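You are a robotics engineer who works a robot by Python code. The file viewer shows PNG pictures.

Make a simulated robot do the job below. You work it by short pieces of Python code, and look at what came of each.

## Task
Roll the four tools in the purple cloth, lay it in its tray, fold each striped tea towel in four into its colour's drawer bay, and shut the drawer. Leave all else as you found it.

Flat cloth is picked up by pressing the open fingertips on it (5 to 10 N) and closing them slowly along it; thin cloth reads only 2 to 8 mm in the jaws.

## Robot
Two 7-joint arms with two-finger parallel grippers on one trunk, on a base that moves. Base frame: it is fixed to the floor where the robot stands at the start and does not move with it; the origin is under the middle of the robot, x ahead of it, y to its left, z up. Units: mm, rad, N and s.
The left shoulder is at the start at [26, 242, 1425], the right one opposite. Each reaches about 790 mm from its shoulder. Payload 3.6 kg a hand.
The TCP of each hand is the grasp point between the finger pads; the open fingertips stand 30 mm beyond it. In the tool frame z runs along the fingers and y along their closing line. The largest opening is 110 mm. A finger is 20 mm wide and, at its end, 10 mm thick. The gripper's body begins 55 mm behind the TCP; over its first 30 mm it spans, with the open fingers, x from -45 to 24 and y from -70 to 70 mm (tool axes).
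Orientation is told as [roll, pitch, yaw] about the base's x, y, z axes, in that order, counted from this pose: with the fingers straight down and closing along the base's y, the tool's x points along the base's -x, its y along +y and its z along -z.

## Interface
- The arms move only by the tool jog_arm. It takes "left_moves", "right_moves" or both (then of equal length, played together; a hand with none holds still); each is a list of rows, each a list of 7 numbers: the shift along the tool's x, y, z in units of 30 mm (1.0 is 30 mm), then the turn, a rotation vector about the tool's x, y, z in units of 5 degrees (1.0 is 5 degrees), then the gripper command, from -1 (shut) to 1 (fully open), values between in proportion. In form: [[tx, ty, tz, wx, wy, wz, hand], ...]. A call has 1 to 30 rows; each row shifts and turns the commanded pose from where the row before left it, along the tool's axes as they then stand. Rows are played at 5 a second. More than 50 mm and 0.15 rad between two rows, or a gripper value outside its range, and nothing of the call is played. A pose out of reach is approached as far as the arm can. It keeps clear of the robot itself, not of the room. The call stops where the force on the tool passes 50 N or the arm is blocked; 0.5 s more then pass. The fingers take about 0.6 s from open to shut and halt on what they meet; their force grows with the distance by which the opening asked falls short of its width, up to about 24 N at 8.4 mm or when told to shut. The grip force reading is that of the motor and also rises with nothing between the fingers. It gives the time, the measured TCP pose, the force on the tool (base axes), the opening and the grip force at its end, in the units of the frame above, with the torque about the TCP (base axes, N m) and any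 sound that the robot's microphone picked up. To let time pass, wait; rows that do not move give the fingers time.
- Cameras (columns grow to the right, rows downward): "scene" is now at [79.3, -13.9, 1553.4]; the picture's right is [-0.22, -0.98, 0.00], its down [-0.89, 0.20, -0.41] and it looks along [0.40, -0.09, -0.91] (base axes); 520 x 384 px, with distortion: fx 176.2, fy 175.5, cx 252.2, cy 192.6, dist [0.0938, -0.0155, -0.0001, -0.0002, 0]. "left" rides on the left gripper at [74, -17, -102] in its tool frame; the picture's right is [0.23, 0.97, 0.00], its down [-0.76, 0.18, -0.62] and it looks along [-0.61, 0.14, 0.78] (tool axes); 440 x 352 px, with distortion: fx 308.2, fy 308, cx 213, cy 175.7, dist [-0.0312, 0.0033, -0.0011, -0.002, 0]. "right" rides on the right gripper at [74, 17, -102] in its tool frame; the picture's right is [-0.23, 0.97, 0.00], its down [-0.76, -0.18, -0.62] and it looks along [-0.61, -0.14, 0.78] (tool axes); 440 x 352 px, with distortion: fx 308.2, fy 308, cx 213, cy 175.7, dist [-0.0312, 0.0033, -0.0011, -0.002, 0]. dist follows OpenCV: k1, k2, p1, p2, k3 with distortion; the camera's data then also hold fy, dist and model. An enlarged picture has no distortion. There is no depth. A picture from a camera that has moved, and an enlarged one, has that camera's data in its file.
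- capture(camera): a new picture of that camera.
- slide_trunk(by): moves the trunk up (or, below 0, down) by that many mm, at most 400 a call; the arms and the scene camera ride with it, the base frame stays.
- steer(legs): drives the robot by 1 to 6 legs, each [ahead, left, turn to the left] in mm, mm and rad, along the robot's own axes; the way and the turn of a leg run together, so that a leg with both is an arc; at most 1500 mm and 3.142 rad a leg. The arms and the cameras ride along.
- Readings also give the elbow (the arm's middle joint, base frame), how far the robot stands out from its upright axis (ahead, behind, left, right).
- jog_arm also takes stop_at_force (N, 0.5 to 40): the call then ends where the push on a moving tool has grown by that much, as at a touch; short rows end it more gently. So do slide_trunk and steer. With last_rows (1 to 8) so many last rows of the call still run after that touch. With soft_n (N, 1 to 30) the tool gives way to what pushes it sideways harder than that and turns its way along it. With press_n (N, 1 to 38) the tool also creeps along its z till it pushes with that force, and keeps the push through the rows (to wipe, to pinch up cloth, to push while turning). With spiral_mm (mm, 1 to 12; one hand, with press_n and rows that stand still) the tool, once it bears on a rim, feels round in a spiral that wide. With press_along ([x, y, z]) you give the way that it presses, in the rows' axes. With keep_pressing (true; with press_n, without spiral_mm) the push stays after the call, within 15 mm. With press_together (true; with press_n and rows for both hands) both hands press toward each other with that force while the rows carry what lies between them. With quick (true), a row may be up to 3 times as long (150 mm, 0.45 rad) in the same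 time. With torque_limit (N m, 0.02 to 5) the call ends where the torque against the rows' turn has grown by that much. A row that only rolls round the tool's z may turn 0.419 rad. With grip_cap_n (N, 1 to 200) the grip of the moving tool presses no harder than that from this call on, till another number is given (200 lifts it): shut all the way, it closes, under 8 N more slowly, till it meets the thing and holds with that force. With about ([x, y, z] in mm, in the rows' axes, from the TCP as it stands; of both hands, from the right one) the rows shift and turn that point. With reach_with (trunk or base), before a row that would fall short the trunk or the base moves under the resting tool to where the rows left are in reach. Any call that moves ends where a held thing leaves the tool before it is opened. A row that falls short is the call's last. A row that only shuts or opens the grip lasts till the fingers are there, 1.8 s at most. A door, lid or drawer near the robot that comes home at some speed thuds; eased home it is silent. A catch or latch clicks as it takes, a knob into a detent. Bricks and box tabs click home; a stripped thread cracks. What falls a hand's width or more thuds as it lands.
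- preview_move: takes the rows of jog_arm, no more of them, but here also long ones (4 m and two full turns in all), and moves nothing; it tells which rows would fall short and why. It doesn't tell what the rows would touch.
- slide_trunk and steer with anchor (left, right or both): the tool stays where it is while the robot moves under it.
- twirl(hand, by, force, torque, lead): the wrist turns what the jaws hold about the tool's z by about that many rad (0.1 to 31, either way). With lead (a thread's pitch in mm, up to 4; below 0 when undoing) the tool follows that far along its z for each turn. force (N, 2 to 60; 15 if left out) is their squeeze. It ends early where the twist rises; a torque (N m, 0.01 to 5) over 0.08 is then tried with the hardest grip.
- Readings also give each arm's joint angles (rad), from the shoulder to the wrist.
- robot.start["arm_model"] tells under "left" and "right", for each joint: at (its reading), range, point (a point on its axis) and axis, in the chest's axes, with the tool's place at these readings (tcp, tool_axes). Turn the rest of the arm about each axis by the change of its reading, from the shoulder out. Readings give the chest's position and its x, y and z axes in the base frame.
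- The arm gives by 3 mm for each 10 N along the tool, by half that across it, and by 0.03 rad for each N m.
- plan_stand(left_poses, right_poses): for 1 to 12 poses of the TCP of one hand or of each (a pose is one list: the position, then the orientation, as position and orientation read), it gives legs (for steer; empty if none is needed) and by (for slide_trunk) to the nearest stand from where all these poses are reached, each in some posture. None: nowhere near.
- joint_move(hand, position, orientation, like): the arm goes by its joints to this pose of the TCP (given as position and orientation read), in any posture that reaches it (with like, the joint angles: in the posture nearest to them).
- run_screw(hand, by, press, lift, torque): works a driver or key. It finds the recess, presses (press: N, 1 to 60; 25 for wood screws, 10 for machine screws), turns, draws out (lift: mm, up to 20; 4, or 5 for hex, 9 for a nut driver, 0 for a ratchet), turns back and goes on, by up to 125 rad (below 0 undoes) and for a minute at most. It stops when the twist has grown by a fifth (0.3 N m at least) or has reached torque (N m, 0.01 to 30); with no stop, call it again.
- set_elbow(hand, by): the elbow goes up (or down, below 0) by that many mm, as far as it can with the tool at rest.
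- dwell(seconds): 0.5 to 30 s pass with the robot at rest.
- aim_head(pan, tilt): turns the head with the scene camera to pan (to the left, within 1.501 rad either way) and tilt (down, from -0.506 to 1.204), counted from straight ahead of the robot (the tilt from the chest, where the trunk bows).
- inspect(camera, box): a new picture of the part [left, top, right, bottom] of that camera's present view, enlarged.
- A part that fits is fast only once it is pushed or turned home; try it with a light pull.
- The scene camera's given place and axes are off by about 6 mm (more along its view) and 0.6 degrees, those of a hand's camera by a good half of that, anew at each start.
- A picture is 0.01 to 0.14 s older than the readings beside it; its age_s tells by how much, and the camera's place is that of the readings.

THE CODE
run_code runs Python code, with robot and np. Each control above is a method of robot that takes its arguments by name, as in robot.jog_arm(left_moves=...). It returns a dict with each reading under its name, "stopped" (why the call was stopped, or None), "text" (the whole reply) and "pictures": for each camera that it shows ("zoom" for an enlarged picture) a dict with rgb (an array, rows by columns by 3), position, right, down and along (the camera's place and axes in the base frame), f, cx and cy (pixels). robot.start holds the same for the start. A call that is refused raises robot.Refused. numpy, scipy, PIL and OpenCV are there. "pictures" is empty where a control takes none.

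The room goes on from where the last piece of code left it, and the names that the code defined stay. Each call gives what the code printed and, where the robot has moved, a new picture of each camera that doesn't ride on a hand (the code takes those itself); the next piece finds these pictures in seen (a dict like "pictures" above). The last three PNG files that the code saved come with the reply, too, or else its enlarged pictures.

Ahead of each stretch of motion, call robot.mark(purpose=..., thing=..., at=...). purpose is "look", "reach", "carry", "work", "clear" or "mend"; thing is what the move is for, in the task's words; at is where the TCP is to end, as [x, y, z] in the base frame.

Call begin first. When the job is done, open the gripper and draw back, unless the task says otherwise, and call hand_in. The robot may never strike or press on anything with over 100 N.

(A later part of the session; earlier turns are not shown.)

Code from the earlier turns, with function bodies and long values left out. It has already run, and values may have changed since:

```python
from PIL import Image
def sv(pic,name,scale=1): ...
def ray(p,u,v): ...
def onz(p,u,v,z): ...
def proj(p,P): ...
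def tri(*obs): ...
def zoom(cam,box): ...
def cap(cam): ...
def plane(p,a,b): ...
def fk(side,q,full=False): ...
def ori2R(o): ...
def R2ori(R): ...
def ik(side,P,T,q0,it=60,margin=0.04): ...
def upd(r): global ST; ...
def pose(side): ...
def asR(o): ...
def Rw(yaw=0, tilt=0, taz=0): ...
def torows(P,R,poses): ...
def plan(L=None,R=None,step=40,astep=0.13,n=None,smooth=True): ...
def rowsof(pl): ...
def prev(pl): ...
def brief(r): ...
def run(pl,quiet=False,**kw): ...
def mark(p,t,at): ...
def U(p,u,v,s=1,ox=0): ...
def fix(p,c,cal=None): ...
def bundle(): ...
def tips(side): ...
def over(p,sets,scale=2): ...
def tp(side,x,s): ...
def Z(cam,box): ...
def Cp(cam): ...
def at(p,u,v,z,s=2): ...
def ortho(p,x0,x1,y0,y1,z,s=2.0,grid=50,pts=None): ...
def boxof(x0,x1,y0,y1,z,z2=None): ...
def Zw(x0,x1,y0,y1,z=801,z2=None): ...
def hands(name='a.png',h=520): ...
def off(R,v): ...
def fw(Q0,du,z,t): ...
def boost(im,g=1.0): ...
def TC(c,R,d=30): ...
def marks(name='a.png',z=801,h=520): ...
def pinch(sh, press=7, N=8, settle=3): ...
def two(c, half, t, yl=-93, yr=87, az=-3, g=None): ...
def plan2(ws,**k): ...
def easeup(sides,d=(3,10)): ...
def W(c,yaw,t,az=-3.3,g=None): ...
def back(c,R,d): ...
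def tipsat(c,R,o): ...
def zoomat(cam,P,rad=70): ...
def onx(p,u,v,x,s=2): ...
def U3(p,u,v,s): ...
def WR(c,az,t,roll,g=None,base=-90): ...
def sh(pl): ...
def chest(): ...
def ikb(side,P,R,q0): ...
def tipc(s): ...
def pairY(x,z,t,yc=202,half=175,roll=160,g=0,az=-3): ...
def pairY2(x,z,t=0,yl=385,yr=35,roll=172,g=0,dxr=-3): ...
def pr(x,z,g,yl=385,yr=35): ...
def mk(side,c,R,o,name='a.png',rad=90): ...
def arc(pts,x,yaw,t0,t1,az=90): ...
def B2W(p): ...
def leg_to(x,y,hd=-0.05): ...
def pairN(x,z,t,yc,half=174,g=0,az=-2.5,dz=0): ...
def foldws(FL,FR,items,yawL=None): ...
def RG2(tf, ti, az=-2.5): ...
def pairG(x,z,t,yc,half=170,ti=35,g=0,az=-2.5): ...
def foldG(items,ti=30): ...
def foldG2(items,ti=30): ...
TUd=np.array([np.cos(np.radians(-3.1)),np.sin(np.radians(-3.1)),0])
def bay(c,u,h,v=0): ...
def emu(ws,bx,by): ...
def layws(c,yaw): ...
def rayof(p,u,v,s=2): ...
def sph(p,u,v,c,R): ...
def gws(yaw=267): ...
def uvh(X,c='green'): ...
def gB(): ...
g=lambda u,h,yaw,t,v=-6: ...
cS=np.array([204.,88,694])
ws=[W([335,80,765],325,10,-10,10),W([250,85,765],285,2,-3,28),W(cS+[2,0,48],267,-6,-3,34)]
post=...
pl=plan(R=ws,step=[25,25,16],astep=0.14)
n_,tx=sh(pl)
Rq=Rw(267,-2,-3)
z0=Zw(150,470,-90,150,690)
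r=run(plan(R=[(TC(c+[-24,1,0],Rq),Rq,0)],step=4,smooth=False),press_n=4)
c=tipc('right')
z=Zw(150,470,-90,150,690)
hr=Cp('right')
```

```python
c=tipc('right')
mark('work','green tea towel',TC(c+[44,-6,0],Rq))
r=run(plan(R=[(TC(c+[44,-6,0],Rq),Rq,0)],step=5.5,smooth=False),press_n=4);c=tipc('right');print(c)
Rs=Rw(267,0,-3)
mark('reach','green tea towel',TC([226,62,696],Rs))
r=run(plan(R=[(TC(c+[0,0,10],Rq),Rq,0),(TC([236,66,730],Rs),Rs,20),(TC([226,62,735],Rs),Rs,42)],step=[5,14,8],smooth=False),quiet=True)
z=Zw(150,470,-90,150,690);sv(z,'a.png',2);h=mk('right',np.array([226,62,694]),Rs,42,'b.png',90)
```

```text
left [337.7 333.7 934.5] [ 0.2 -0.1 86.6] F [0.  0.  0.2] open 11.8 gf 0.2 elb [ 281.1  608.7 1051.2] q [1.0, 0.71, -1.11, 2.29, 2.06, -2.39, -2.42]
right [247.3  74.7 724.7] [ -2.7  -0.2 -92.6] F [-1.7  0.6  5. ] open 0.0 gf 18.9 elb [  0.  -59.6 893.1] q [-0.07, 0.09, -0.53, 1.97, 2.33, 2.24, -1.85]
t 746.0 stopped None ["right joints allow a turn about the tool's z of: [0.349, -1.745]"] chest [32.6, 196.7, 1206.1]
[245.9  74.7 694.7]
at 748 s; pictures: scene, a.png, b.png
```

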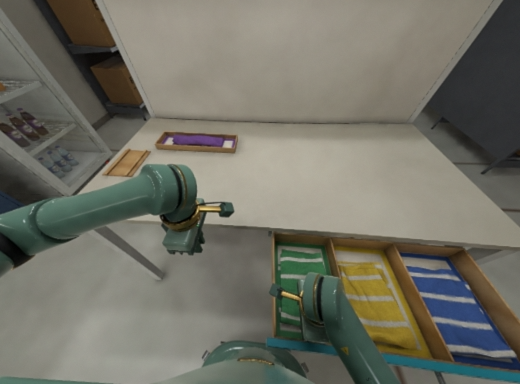

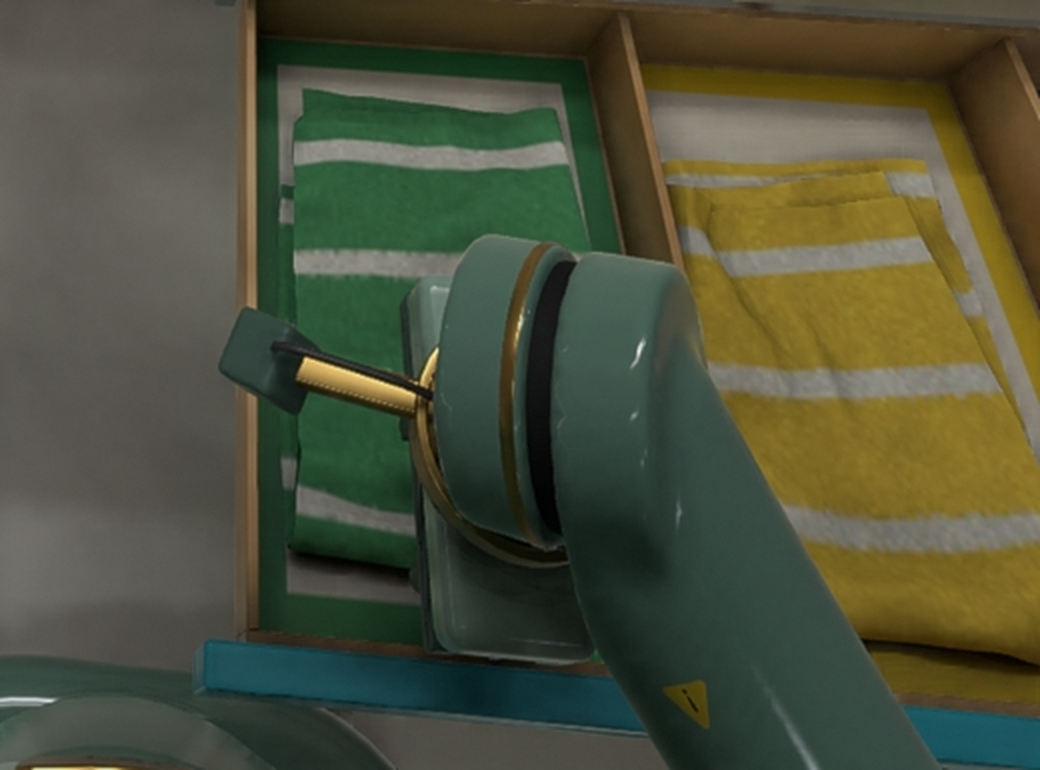

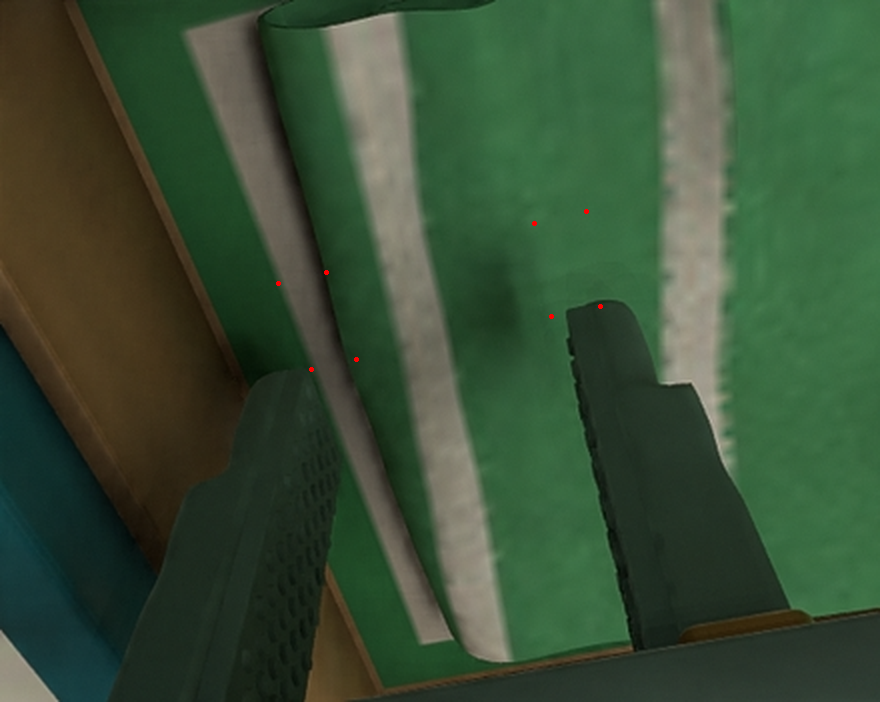

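```python
cS=np.array([221.5,60,698.])
r=run(plan(R=[(TC(cS+[0,0,14],Rs),Rs,43),(TC(cS,Rs),Rs,43)],step=[12,7],smooth=False),quiet=True)
r=pinch({'right':20},press=6);print(tipc('right'))
easeup(['right'],(3,16))
z=Zw(150,470,-90,150,690);sv(z,'a.png',2);hr=Cp('right');sv(hr,'b.png',2);print(tipc('right'))
```

```text
left [337.5 333.7 934.5] [ 0.2 -0.1 86.6] F [-0.2 -1.1  0.4] open 11.8 gf 0.0 elb [ 279.6  608.4 1051.1] q [1.0, 0.71, -1.11, 2.29, 2.06, -2.39, -2.42]
right [241.1  58.9 724.7] [ -0.2   0.2 -93.2] F [-1.4  0.4  5.5] open 6.4 gf 3.6 elb [-17.6 -67.2 896.4] q [-0.13, 0.12, -0.49, 2.02, 2.38, 2.16, -1.82]
t 752.1 stopped None ["right joints allow a turn about the tool's z of: [0.524, -1.745]"] chest [32.5, 196.7, 1206.1]
[241.   59.  694.7]
left [337.8 333.7 934.5] [ 0.2 -0.1 86.6] F [ 1.1 -0.4 -0.7] open 11.8 gf 0.2 elb [ 279.   610.6 1049.9] q [1.0, 0.71, -1.11, 2.29, 2.06, -2.39, -2.42]
right [242.4  58.7 737.6] [ -0.2   0.2 -93.2] F [-0.2  0.4 -0.2] open 3.0 gf 23.6 elb [-11.8 -74.1 897.1] q [-0.11, 0.14, -0.51, 2.07, 2.35, 2.24, -1.84]
t 753.8 stopped None ["right joints allow a turn about the tool's z of: [0.524, -1.745]"] chest [32.8, 196.6, 1206.1]
[242.3  58.8 707.6]
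at 754 s; pictures: scene, a.png, b.png
```

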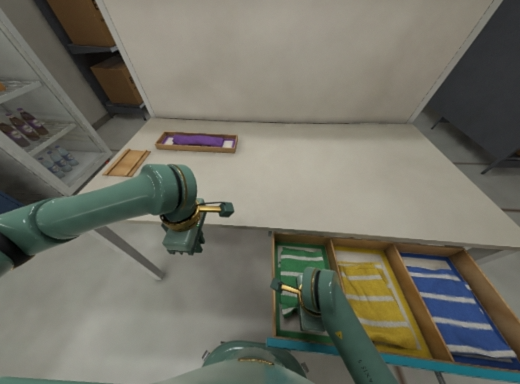

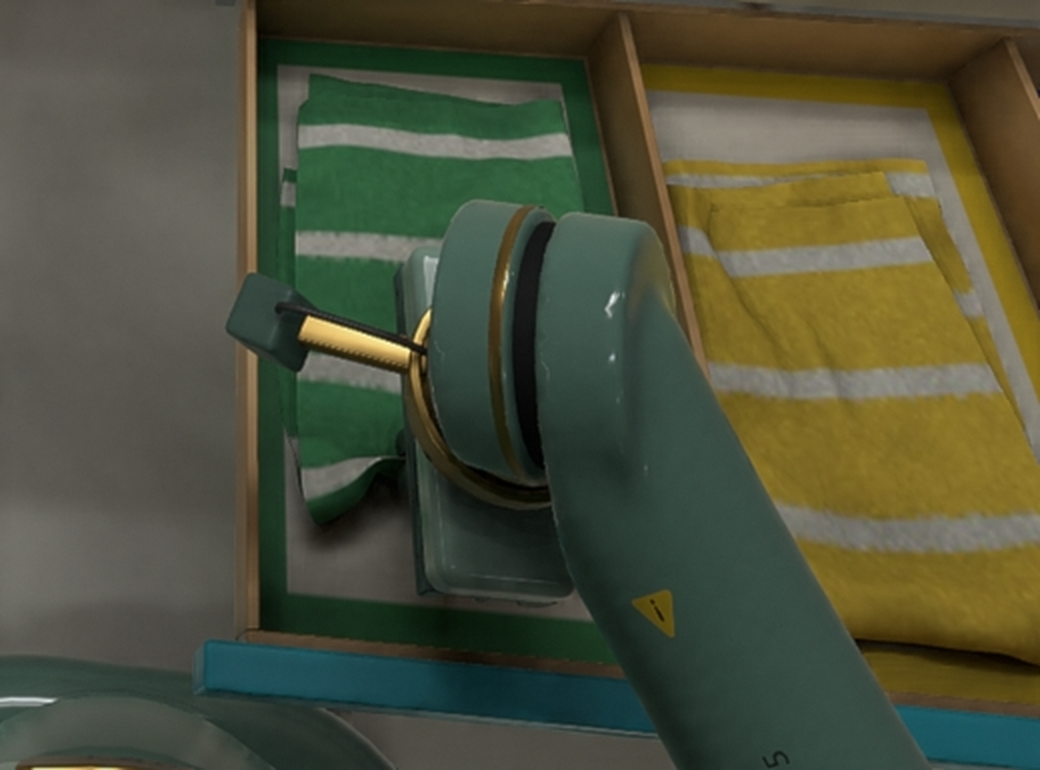

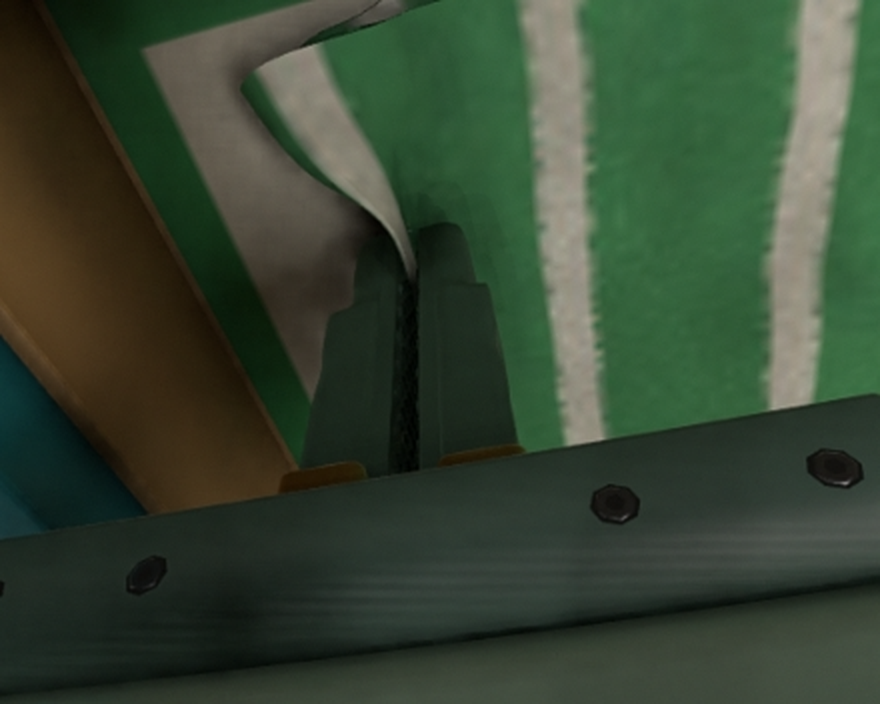

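```python
mark('work','green tea towel',TC([206,60,712],Rs))
r=run(plan(R=[(TC([232,59,718],Rs),Rs,0),(TC([207,60,714],Rs),Rs,0)],step=5),quiet=False)
z=Zw(150,470,-90,150,690);sv(z,'a.png',2);hr=Cp('right');sv(hr,'b.png',2);print(tipc('right'))
z1=Zw(300,440,30,140,692);sv(z1,'c.png',2)
```

```text
left [337.7 333.7 934.5] [ 0.2 -0.1 86.6] F [ 0.4 -0.7  1. ] open 11.8 gf 0.0 elb [ 279.   610.6 1049.9] q [1.0, 0.71, -1.11, 2.29, 2.06, -2.39, -2.42]
right [206.7  59.8 745.1] [ -0.1  -0.3 -93. ] F [0.3 0.2 0. ] open 3.0 gf 24.1 elb [-43.9 -79.5 905.2] q [-0.21, 0.17, -0.55, 2.16, 2.31, 2.23, -1.81]
t 755.9 stopped None ["right joints allow a turn about the tool's z of: [0.698, -1.92]"] chest [32.6, 196.6, 1206.1]
[206.6  59.7 715.1]
at 756 s; pictures: scene, a.png, b.png, c.png
```

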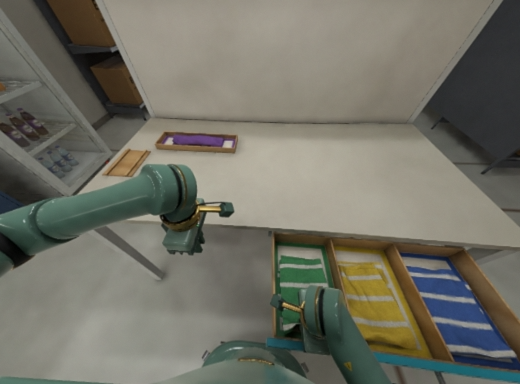

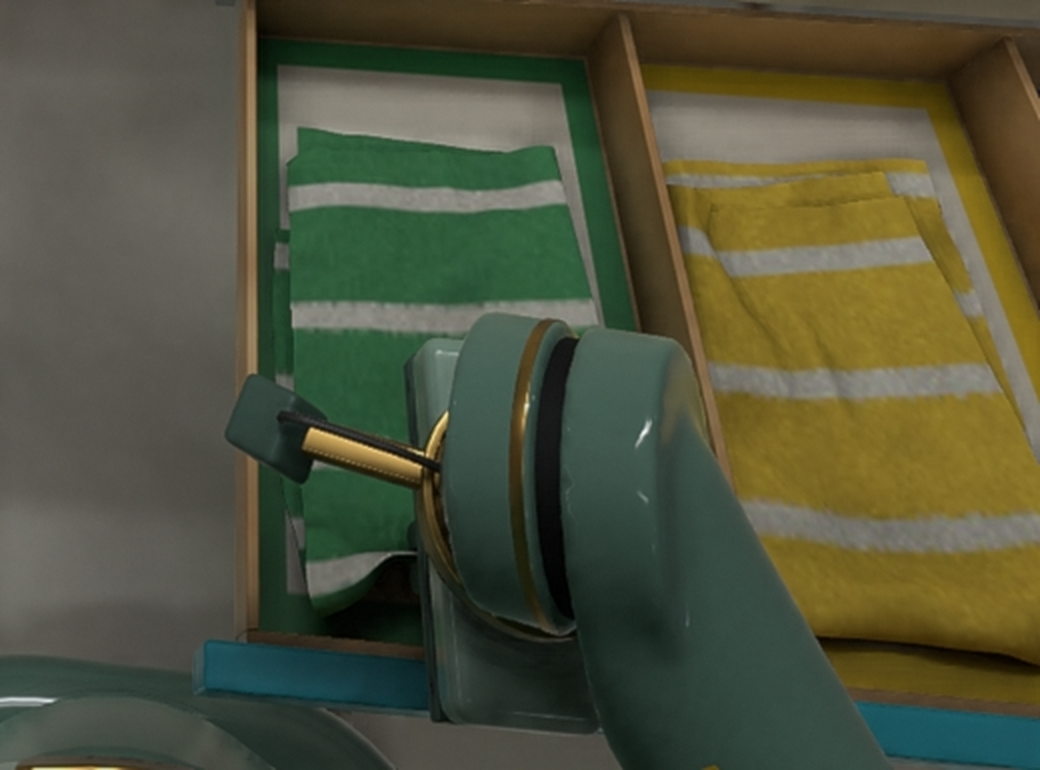

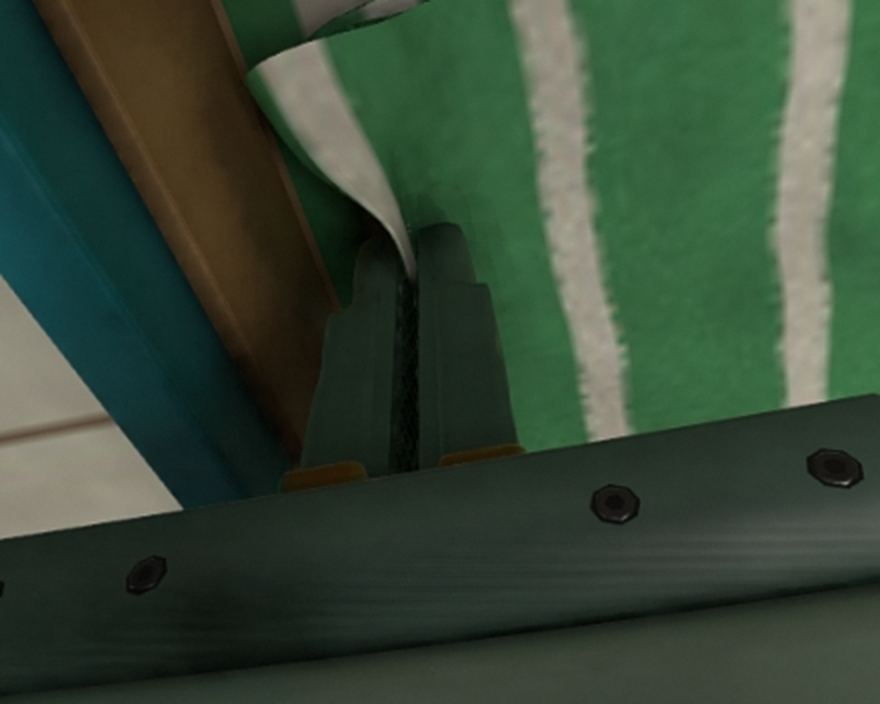

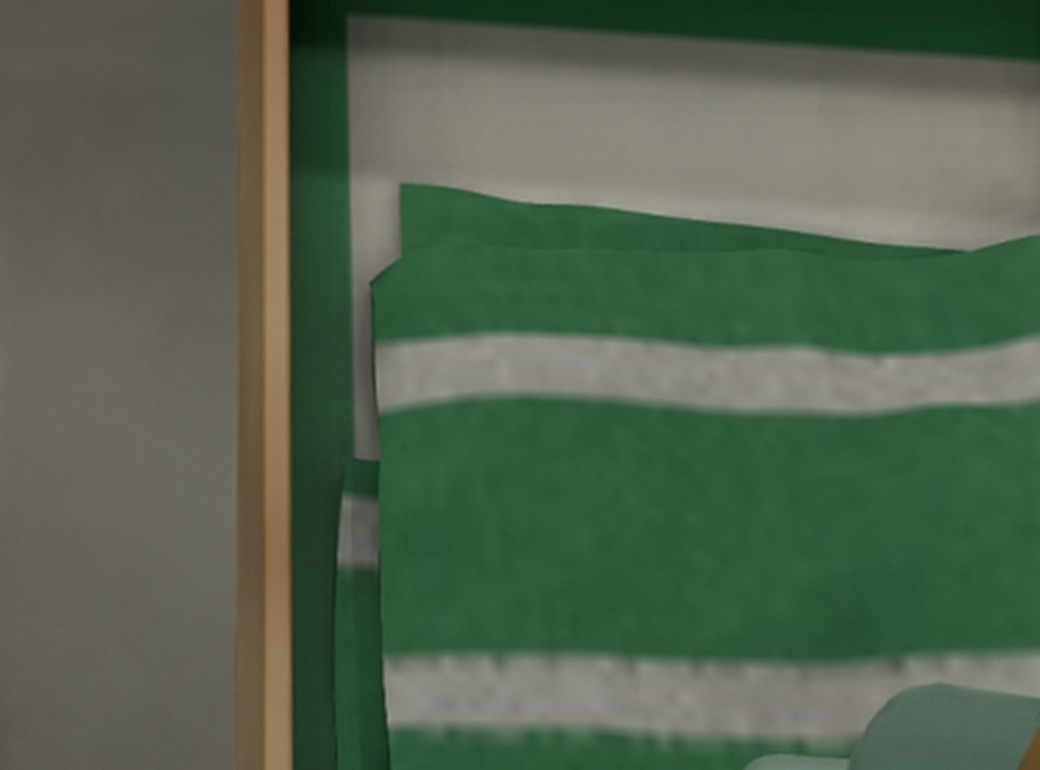

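```python
ws=[(TC([220,59,704],Rs),Rs,0),(TC([219,59,704],Rs),Rs,10),(TC([209,59,706],Rs),Rs,16),(TC([208,59,735],Rs),Rs,16),(TC([215,50,800],Rs),Rs,16)]
pl=plan(R=ws,step=[5,4,5,10,22],n=[0,2,0,0,0],smooth=False);n_,tx=sh(pl);print(n_,tx)
if 'every' in tx:
    mark('clear','green tea towel',ws[-1][0]);r=run(pl)
    z=Zw(150,470,-90,150,690);sv(z,'a.png',2);hr=Cp('right');sv(hr,'b.png',2)
```

```text
15 every row is in reach
left [337.8 333.6 934.4] [ 0.2 -0.1 86.6] F [ 0.2  1.4 -0.7] open 11.8 gf 0.0 elb [ 278.7  608.8 1048.9] q [1.0, 0.71, -1.11, 2.29, 2.06, -2.39, -2.42]
right [213.7  48.6 831.3] [  0.4   0.3 -93. ] F [0.  0.4 0.7] open 15.7 gf 0.0 elb [  38.5 -150.7  906.6] q [0.07, 0.41, -0.74, 2.41, 2.13, 2.86, -1.93]
t 759.5 stopped None ["right joints allow a turn about the tool's z of: [4.887, -1.92]"] chest [32.8, 196.5, 1206.1]
at 759 s; pictures: scene, a.png, b.png
```

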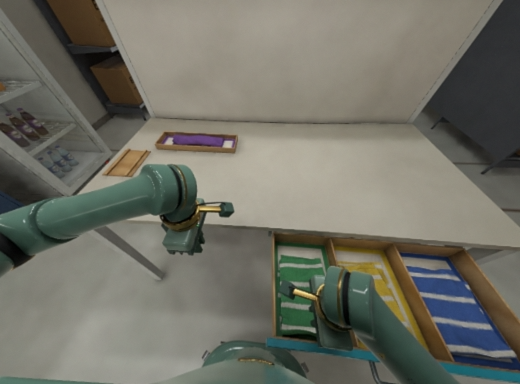

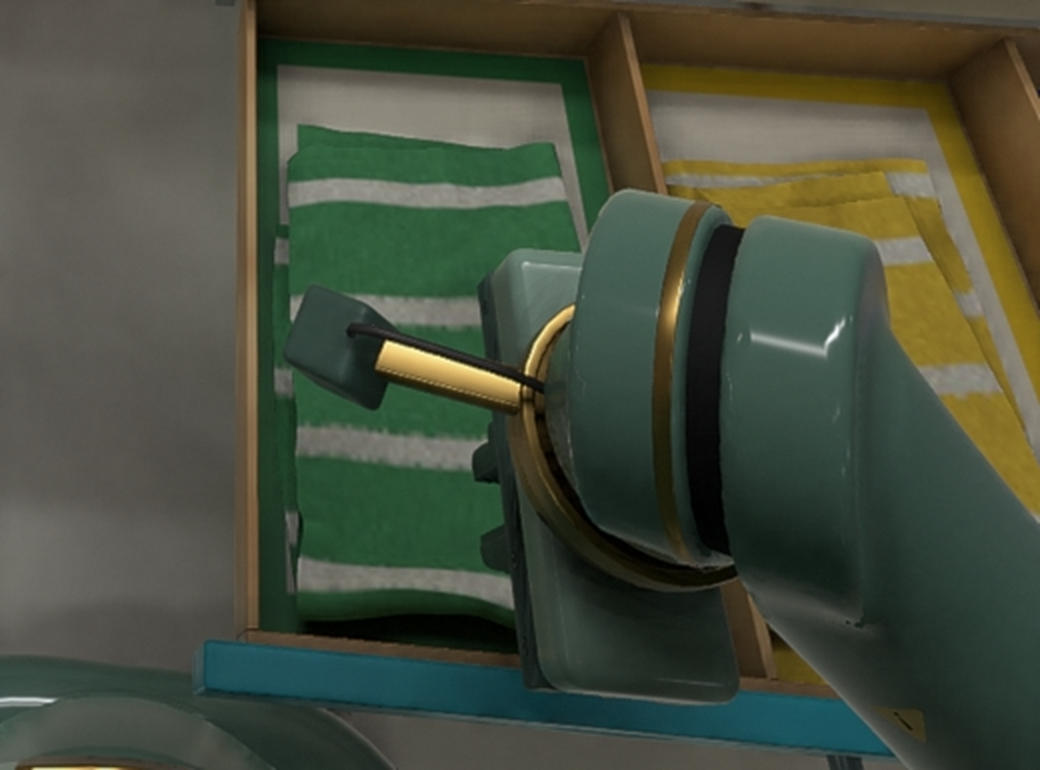

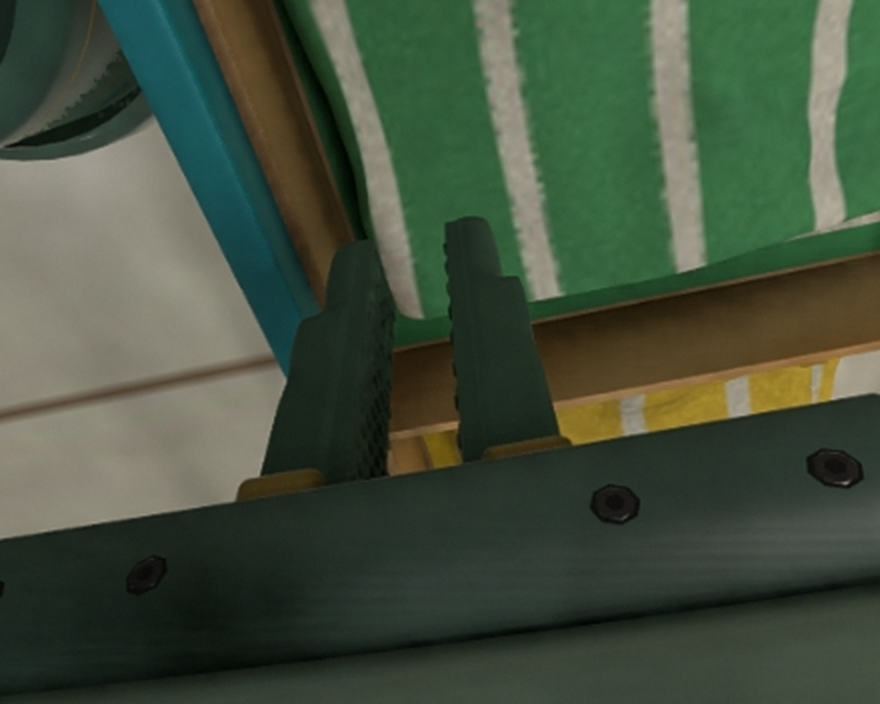

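```python
bar0=np.array([110,-156,720.5]);bar1=np.array([403,-172,720.5])
def pushW(bar,t,yaw=267,du=0,dz=0,g=0):
    R=Rw(yaw,t,-3.1);far=np.array([np.cos(np.radians(t))*TUd[0],np.cos(np.radians(t))*TUd[1],np.sin(np.radians(t))])
    c=bar+14*R[:,2]-16*far+TUd*du+[0,0,dz];return (TC(c,R),R,g)
for t0 in (10,20,30):
    ws=[W([165,-60,810],267,t0/2,-3,5),W([95,-140,795],267,t0,-3,0),pushW(bar0,t0,du=-22,dz=25),pushW(bar0,t0,du=-10),pushW((bar0+bar1)/2,(t0+38)/2),pushW(bar1,38,du=8),pushW(bar1,38,du=-60,dz=30),W([300,-200,880],267,20,-3,40)]
    print(t0,sh(plan(R=ws,step=150,astep=0.4,smooth=False)))
z=Z('scene',[340,330,480,384]);sv(z,'a.png',2)
```

```text
10 (11, 'right hand would fall short: row 1, 2, 3, 4, 5, 6, 7, 8, 9, 10 (row 1: joint 4 at its end; short by 80.0 mm and 0.07 rad; other posture ok)')
20 (11, 'right hand would fall short: row 1, 2, 3, 4, 10, 11 (row 1: joint 4 at its end; short by 85.0 mm and 0.105 rad; other posture ok)')
30 (11, 'right hand would fall short: row 1, 2, 3, 4, 5, 10, 11 (row 1: joint 4 at its end; short by 90.0 mm and 0.192 rad; other posture ok)')
at 759 s; pictures: scene, a.png
```

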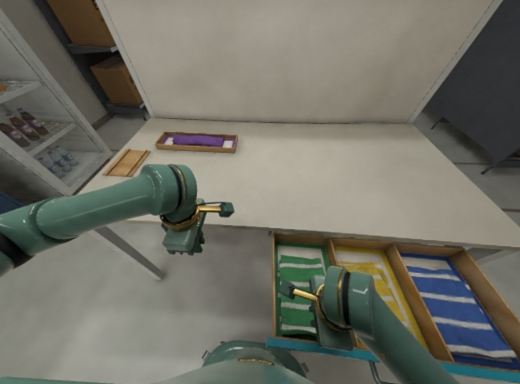

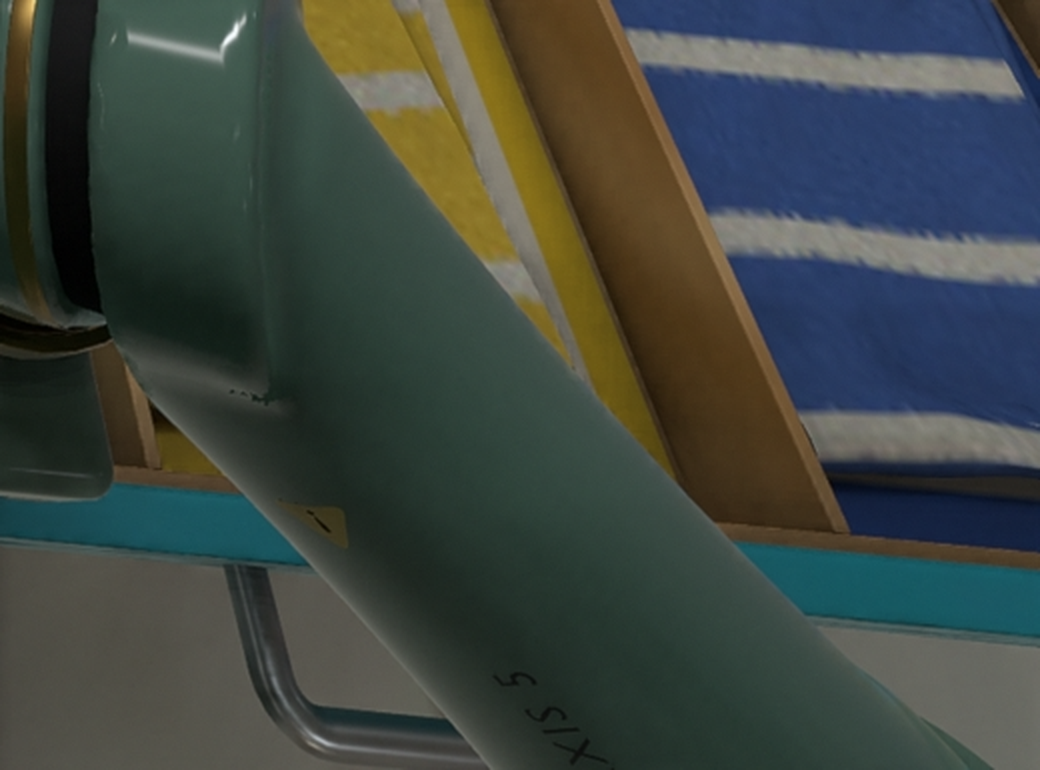

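```python
def dzs(ws,dz): return [(w[0]-[0,0,dz],w[1],w[2]) for w in ws]
for dz in (100,140,180):
  for t0 in (15,25):
    ws=[W([165,-50,850],267,t0/2,-3,5),W([95,-140,795],267,t0,-3,0),pushW(bar0,t0,du=-22,dz=25),pushW(bar0,t0,du=-10),pushW((bar0+bar1)/2,(t0+38)/2),pushW(bar1,38,du=8),pushW(bar1,38,du=-60,dz=30),W([320,-200,860],267,25,-3,40)]
    print(dz,t0,sh(plan(R=dzs(ws,dz),step=150,astep=0.4,smooth=False)))
print(at(z,400,735,720.5),at(z,245,570,720.5),at(z,300,735,720.5))
```

```text
100 15 (10, 'right hand would fall short: row 10 (row 10: joint 3, 5 at its end; short by 35.0 mm and 0.07 rad; other posture ok)')
100 25 (10, 'right hand would fall short: row 10 (row 10: joint 3, 5 at its end; short by 35.0 mm and 0.07 rad; other posture ok)')
140 15 (10, 'right hand would fall short: row 10 (row 10: joint 3, 5 at its end; short by 18.0 mm and 0.035 rad; other posture ok)')
140 25 (10, 'right hand would fall short: row 10 (row 10: joint 3, 5 at its end; short by 18.0 mm and 0.035 rad; other posture ok)')
180 15 (11, 'every row is in reach')
180 25 (11, 'every row is in reach')
[ 110.7 -119.6  720.5] [146.2 -88.2 720.5] [110.  -90.5 720.5]
at 759 s; pictures: scene
```

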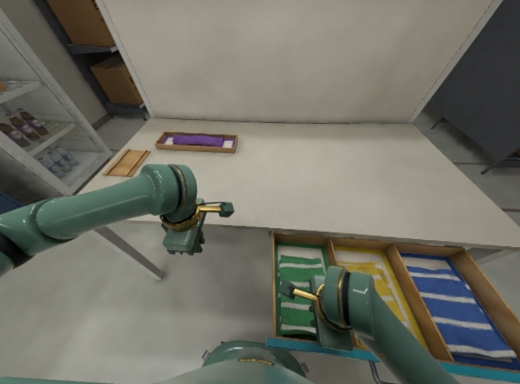

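```python
t0=20
mark('reach','drawer',pushW(bar0,t0,du=-10)[0])
r=upd(robot.slide_trunk(by=110));brief(r)
hr0=Cp('right')
ws=[W([160,-55,862],267,t0/2,-3,6),W([92,-140,795],267,t0,-3,0),pushW(bar0,t0,du=-20,dz=30),pushW(bar0,t0,du=-12)]
pl=plan(R=ws,step=[35,35,25,15]);n_,tx=sh(pl);print(n_,tx)
print(sh(plan(R=ws+[pushW((bar0+bar1)/2,29),pushW(bar1,38,du=8),pushW(bar1,38,du=-70,dz=30)],step=150,astep=0.4,smooth=False)))
if 'every' in tx:
    r=run(pl)
    z=Zw(130,470,-480,150,700);sv(z,'a.png',2);hr=Cp('right');sv(hr,'b.png',2);z1=Zw(150,440,-70,150,700);sv(z1,'c.png',2)
```

```text
left [ 338.8  334.6 1043.5] [ 0.1 -0.2 86.5] F [ 0.9  0.  -0.7] open 11.8 gf 0.2 elb [ 281.4  618.1 1224.4] q [1.23, 0.76, -1.41, 2.2, 1.94, -2.01, -2.64]
right [215.6  48.8 939.1] [  0.2   0.3 -93.1] F [0.4 0.1 0.1] open 15.7 gf 0.1 elb [  48.1 -165.  1029.6] q [0.13, 0.46, -0.79, 2.34, 2.4, 2.71, -1.72]
t 761.4 stopped None [] chest [7.8, 197.3, 1314.7]
14 every row is in reach
(9, 'every row is in reach')
left [ 337.5  334.5 1043.2] [ 0.  -0.1 86.5] F [ 0.2 -0.1  0. ] open 11.8 gf 0.0 elb [ 281.4  618.1 1224.4] q [1.23, 0.76, -1.41, 2.2, 1.94, -2.02, -2.64]
right [  77.6 -154.1  731.8] [ 19.9   0.2 -93. ] F [-0.3 -0.5 -0.1] open 0.0 gf 18.9 elb [ -70.  -295.9 1150.5] q [-0.42, 1.03, -0.93, 1.8, 2.55, 0.73, -0.19]
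t 765.6 stopped None ["right joints allow a turn about the tool's z of: [3.84, -3.491]"] chest [8.9, 196.5, 1316.6]
at 766 s; pictures: scene, a.png, b.png, c.png
```

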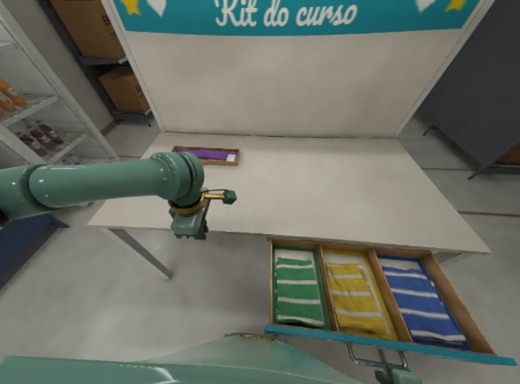

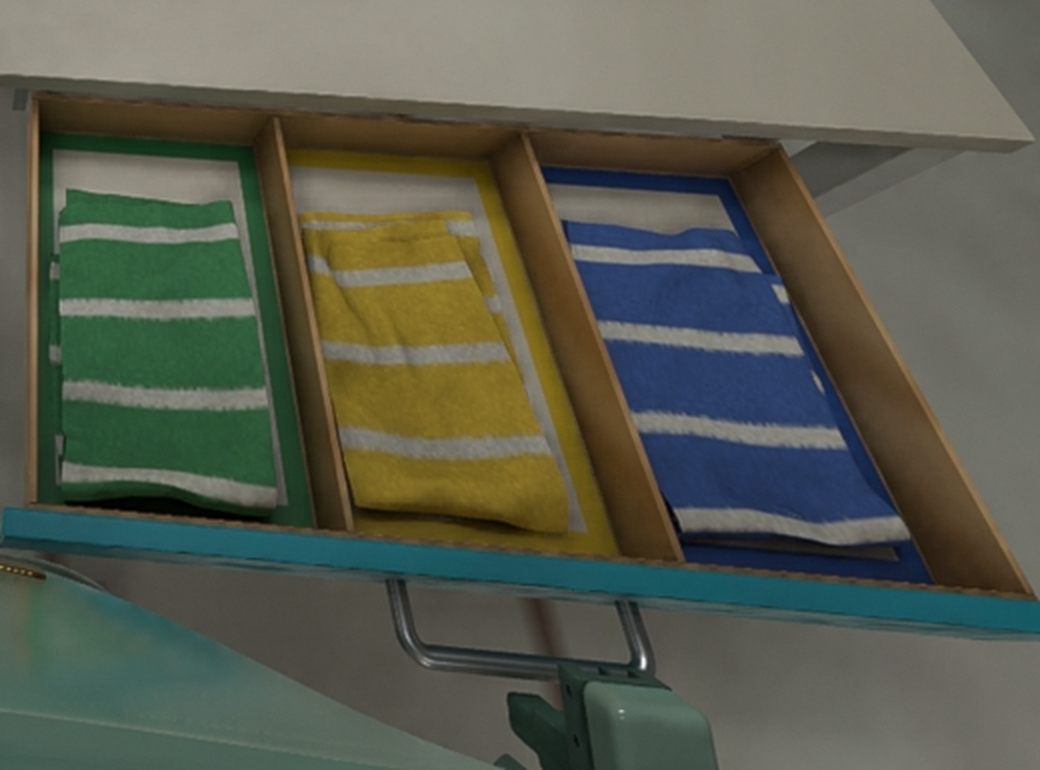

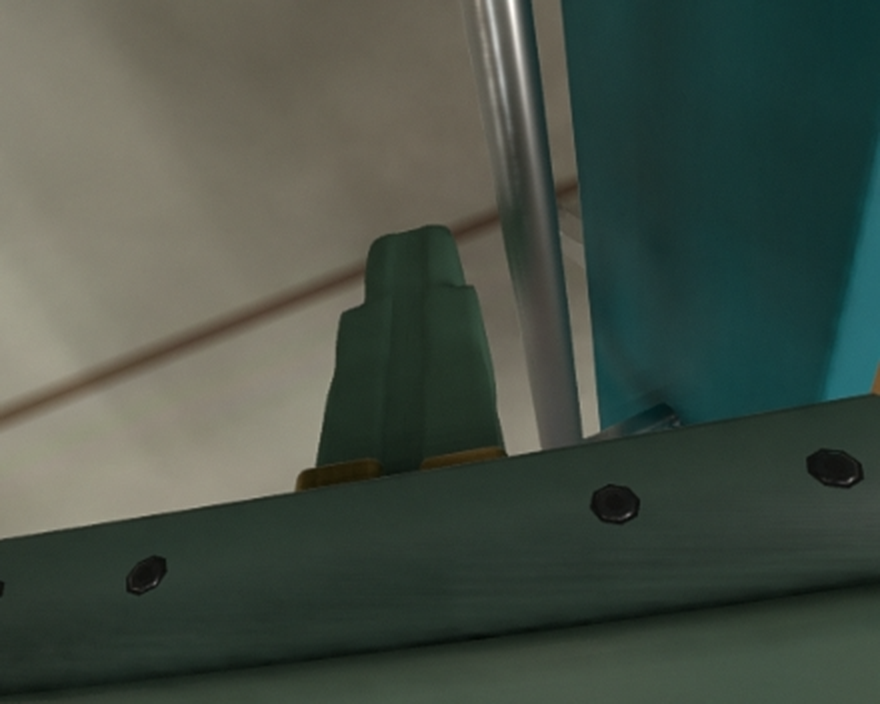

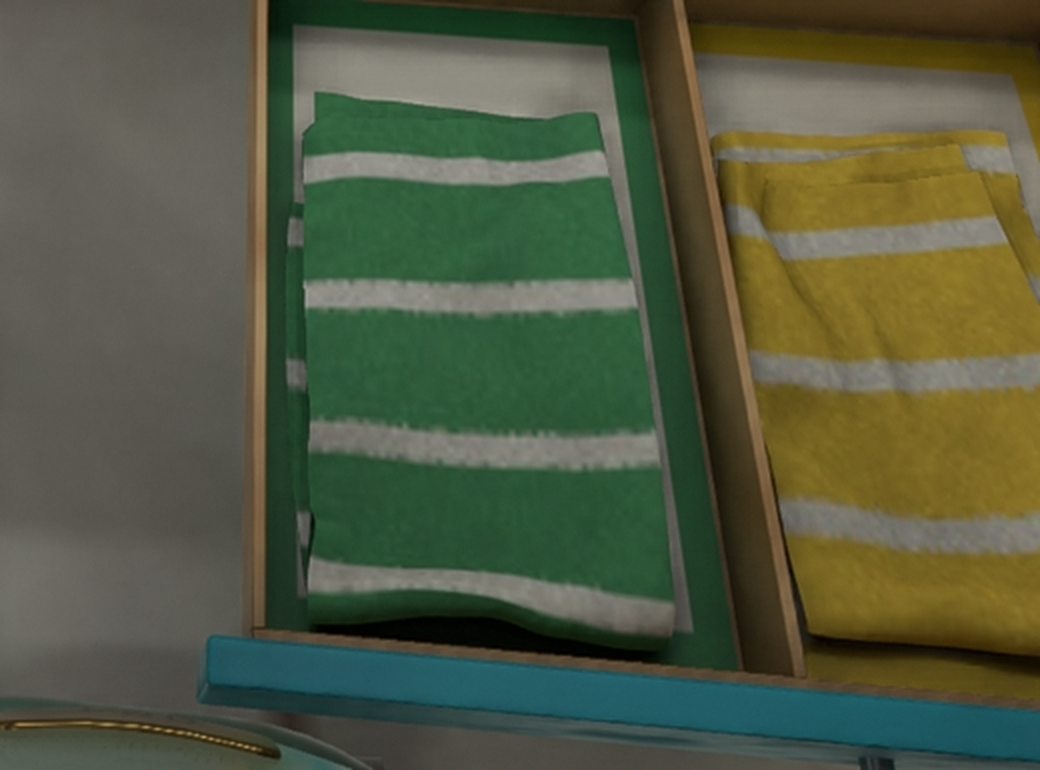

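```python
sv(hr0,'a.png',2)
def pix(p,X):
    d=np.array(X)-np.array(p['position']);x=d@np.array(p['right']);y=d@np.array(p['down']);zz=d@np.array(p['along']);return np.array([p['cx']+p['f']*x/zz,p['cy']+p['f']*y/zz])
from PIL import ImageDraw
im=Image.open('a.png');D=ImageDraw.Draw(im)
for uv in ((672,620),(490,580),(660,452)):
    for zz,col in ((695,'white'),(710,'yellow'),(725,'orange'),(740,'red')):
        q=pix(hr0,at(z1,*uv,zz))*2;D.ellipse([q[0]-2,q[1]-2,q[0]+2,q[1]+2],fill=col)
im.save('a.png')
```

```text
at 766 s; pictures: a.png
```

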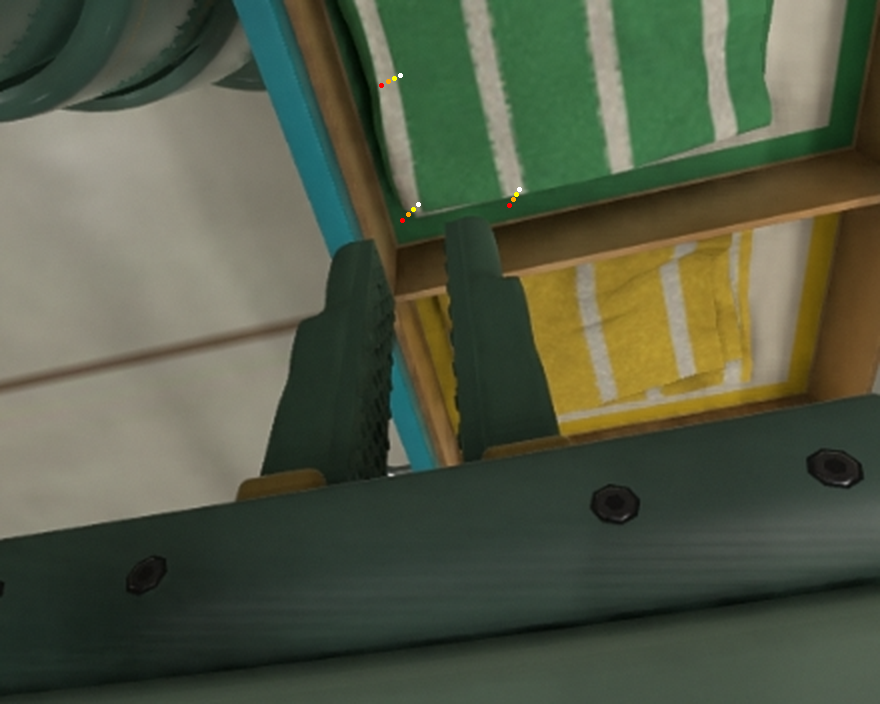

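```python
mark('work','drawer',pushW(bar1,38)[0])
ws=[pushW(bar0,21,du=8),pushW(bar0,24,du=50),pushW(bar1,36,du=-55),pushW(bar1,38,du=-24)]
pl=plan(R=ws,step=[7,14,22,11]);n_,tx=sh(pl);print(n_,tx)
if 'every' in tx:
    r=run(pl);print(r['text'][:600])
    if not r['stopped']:
        r=run(plan(R=[pushW(bar1,38,du=10)],step=3,smooth=False),stop_at_force=8);print(r['text'][:700]);print(tipc('right'),pushW(bar1,38)[0],pose('right')[0])
    hr=Cp('right');sv(hr,'b.png',2);z=Zw(330,520,-520,200,750);sv(z,'a.png',2)
```

```text
18 every row is in reach
left [ 337.8  334.1 1043.2] [ 0.1 -0.2 86.5] F [0.2 0.  0.3] open 11.8 gf 0.0 elb [ 281.4  618.1 1224.4] q [1.23, 0.76, -1.41, 2.2, 1.94, -2.02, -2.64]
right [ 356.8 -168.8  721.9] [ 37.6  -0.1 -92.9] F [-2.8 -0.8 -9.6] open 0.0 gf 18.7 elb [  54.2 -246.7 1078.7] q [0.2, 0.76, -0.98, 1.32, 2.84, 0.51, -0.39]
t 769.6 stopped None ["right joints allow a turn about the tool's z of: [3.491, -3.84]"] chest [9.4, 196.1, 1316.6]
t: 769.6
left_position: [337.8, 334.1, 1043.2]
left_orientation: [0.002, -0.003, 1.51]
left_ft_force: [0.2, 0.0, 0.3]
left_torque: [0.03, 0.02, -0.02]
left_opening: 11.8
left_gripper_force: 0.0
left_joint angles: [1.227, 0.757, -1.414, 2.201, 1.936, -2.016, -2.637]
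left_elbow: [281.4, 618.1, 1224.4]
right_position: [356.8, -168.8, 721.9]
right_orientation: [0.656, -0.001, -1.621]
right_ft_force: [-2.8, -0.8, -9.6]
right_torque: [-0.06, 0.16, -0.07]
right_opening: 0.0
right_gripper_force: 18.7
right_joint angles: [0.201, 0.761, -0.981, 1.318, 2.838, 0.506, -0.394]
right_elbow: [54.2, -246.7, 10
left [ 337.2  334.3 1043.2] [ 0.  -0.1 86.5] F [ 0.7 -0.1 -0.5] open 11.8 gf 0.0 elb [ 279.4  615.7 1226.1] q [1.23, 0.76, -1.41, 2.2, 1.93, -2.02, -2.64]
right [ 386.7 -169.4  721.3] [ 38.    0.1 -92.8] F [-5.2  0.2 -1.6] open 0.0 gf 18.6 elb [  90.1 -242.  1082.1] q [0.36, 0.74, -1.14, 1.21, 2.88, 0.47, -0.3]
t 772.8 stopped stopped in row 12 (right hand): the force on the tool changed by as much as was asked; the commanded pose now lies on the row's line, as far along as the tool got ["right joints allow a turn about the tool's z of: [3.316, -3.84]", 'heard: thud', "stopped in row 12 (right hand): the force on the tool changed by as much as was asked; the commanded pose now lies on the row's line, as far along as the tool got"] chest [8.6, 196.4, 1316.7]
t: 772.8
left_position: [337.2, 334.3, 1043.2]
left_orientation: [0.0, -0.001, 1.51]
left_ft_force: [0.7, -0.1, -0.5]
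left_torque: [0.0, -0.01, -0.02]
left_opening: 11.8
left_gripper_force: 0.0
left_joint angles: [1.225, 0.757, -1.414, 2.199, 1.934, -2.016, -2.637]
left_elbow: [279.4, 615.7, 1226.1]
right_position: [386.7, -169.4, 721.3]
right_orientation: [0.664, 0.002, -1.62]
right_ft_force: [-5.2, 0.2, -1.6]
right_torque: [-0.02, 0.03, 0.06]
right_opening: 0.0
right_gripper_force: 18.6
right_joint angles: [0.356, 0.742, -1.138, 1.213, 2.878, 0.466, -0.305]
right_elbow: [90.1, -242.0, 1082.1]
right joints allow a turn about the tool's z of: [3.316, -3.84]
trunk travel left (down, up): [-43
[ 405.2 -170.3  697.7] [ 380.6 -170.8  723.3] [ 386.7 -169.4  721.3]
at 773 s; pictures: scene, b.png, a.png
```

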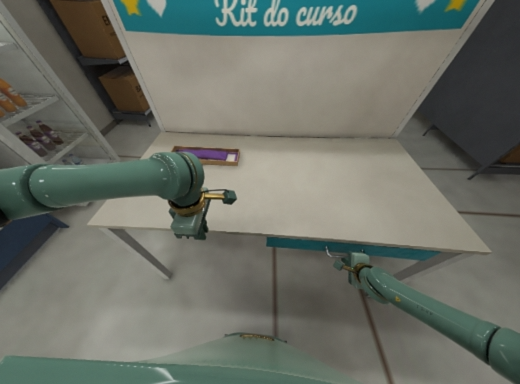

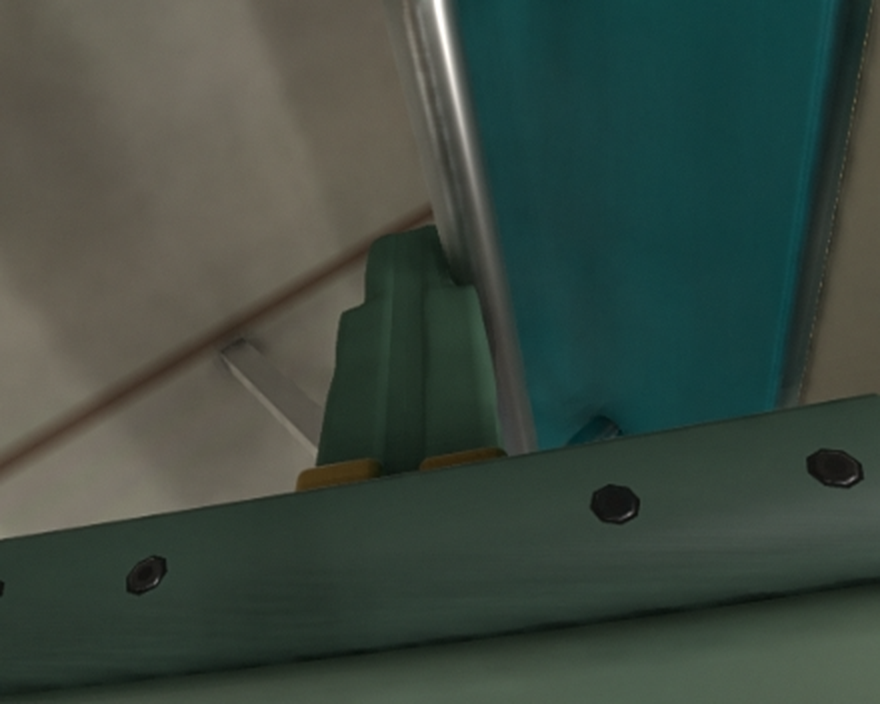

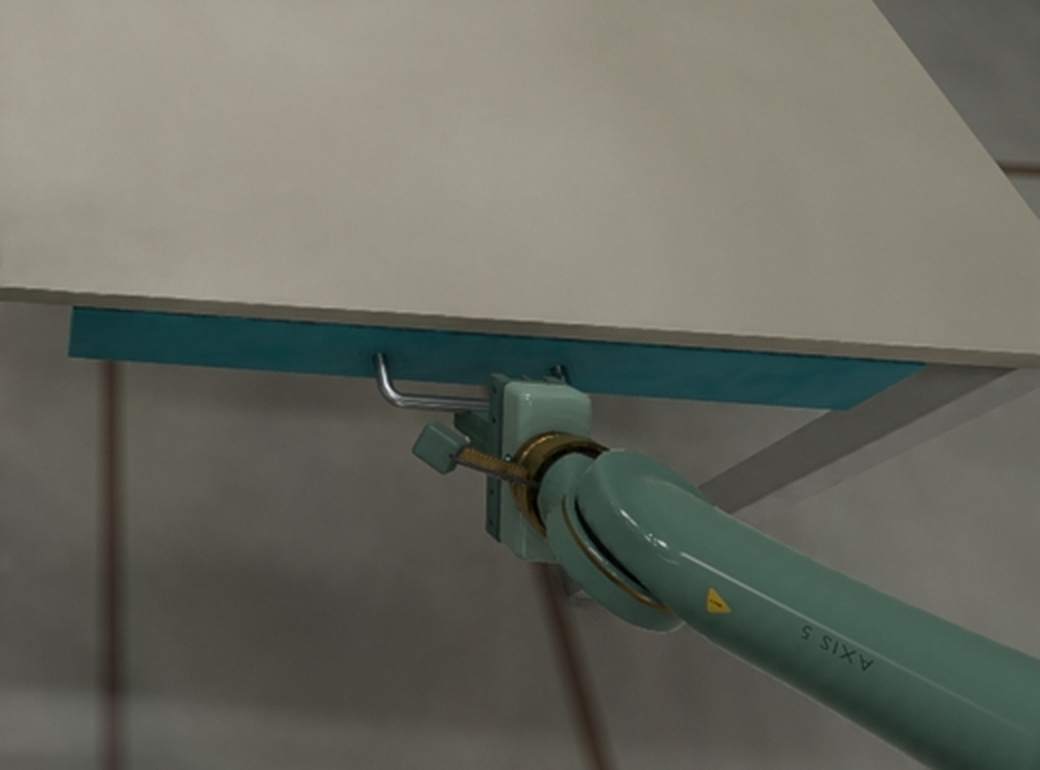

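```python
P,Rm=pose('right');PL,RL=pose('left')
ws=[(P-TUd*25+[0,0,-2],Rm,0),(P-TUd*75+[0,-10,15],Rm,40),(P-TUd*130+[0,-30,55],Rw(267,28,-3),100)]
wl=[(PL,RL,20),(PL,RL,55),(PL,RL,100)]
pl=plan(L=wl,R=ws,step=[12,22,25]);n_,tx=sh(pl);print(n_,tx)
if 'every' in tx:
    mark('clear','drawer',ws[-1][0]);r=run(pl)
    z=Zw(330,520,-520,200,750);sv(z,'a.png',2);p=Cp('scene');sv(p,'b.png',2);z2=Zw(800,1080,250,750,810);sv(z2,'c.png',2)
```

```text
9 every row is in reach
left [ 339.3  334.5 1043.8] [ 0.2 -0.1 86.5] F [ 0.1 -1.   0.3] open 99.4 gf 0.0 elb [ 280.5  616.5 1222.3] q [1.23, 0.76, -1.41, 2.2, 1.94, -2.02, -2.64]
right [ 256.8 -191.4  777.4] [ 27.9   0.  -93. ] F [-1.  -0.1 -0.1] open 100.3 gf 0.0 elb [  46.7 -321.7 1171.4] q [0.36, 1.16, -1.43, 1.77, 2.86, 0.71, -0.16]
t 775.0 stopped None ["left joints allow a turn about the tool's z of: [0.349, -5.76]", "right joints allow a turn about the tool's z of: [3.142, -3.491]"] chest [9.3, 196.5, 1316.3]
at 775 s; pictures: scene, a.png, b.png, c.png
```

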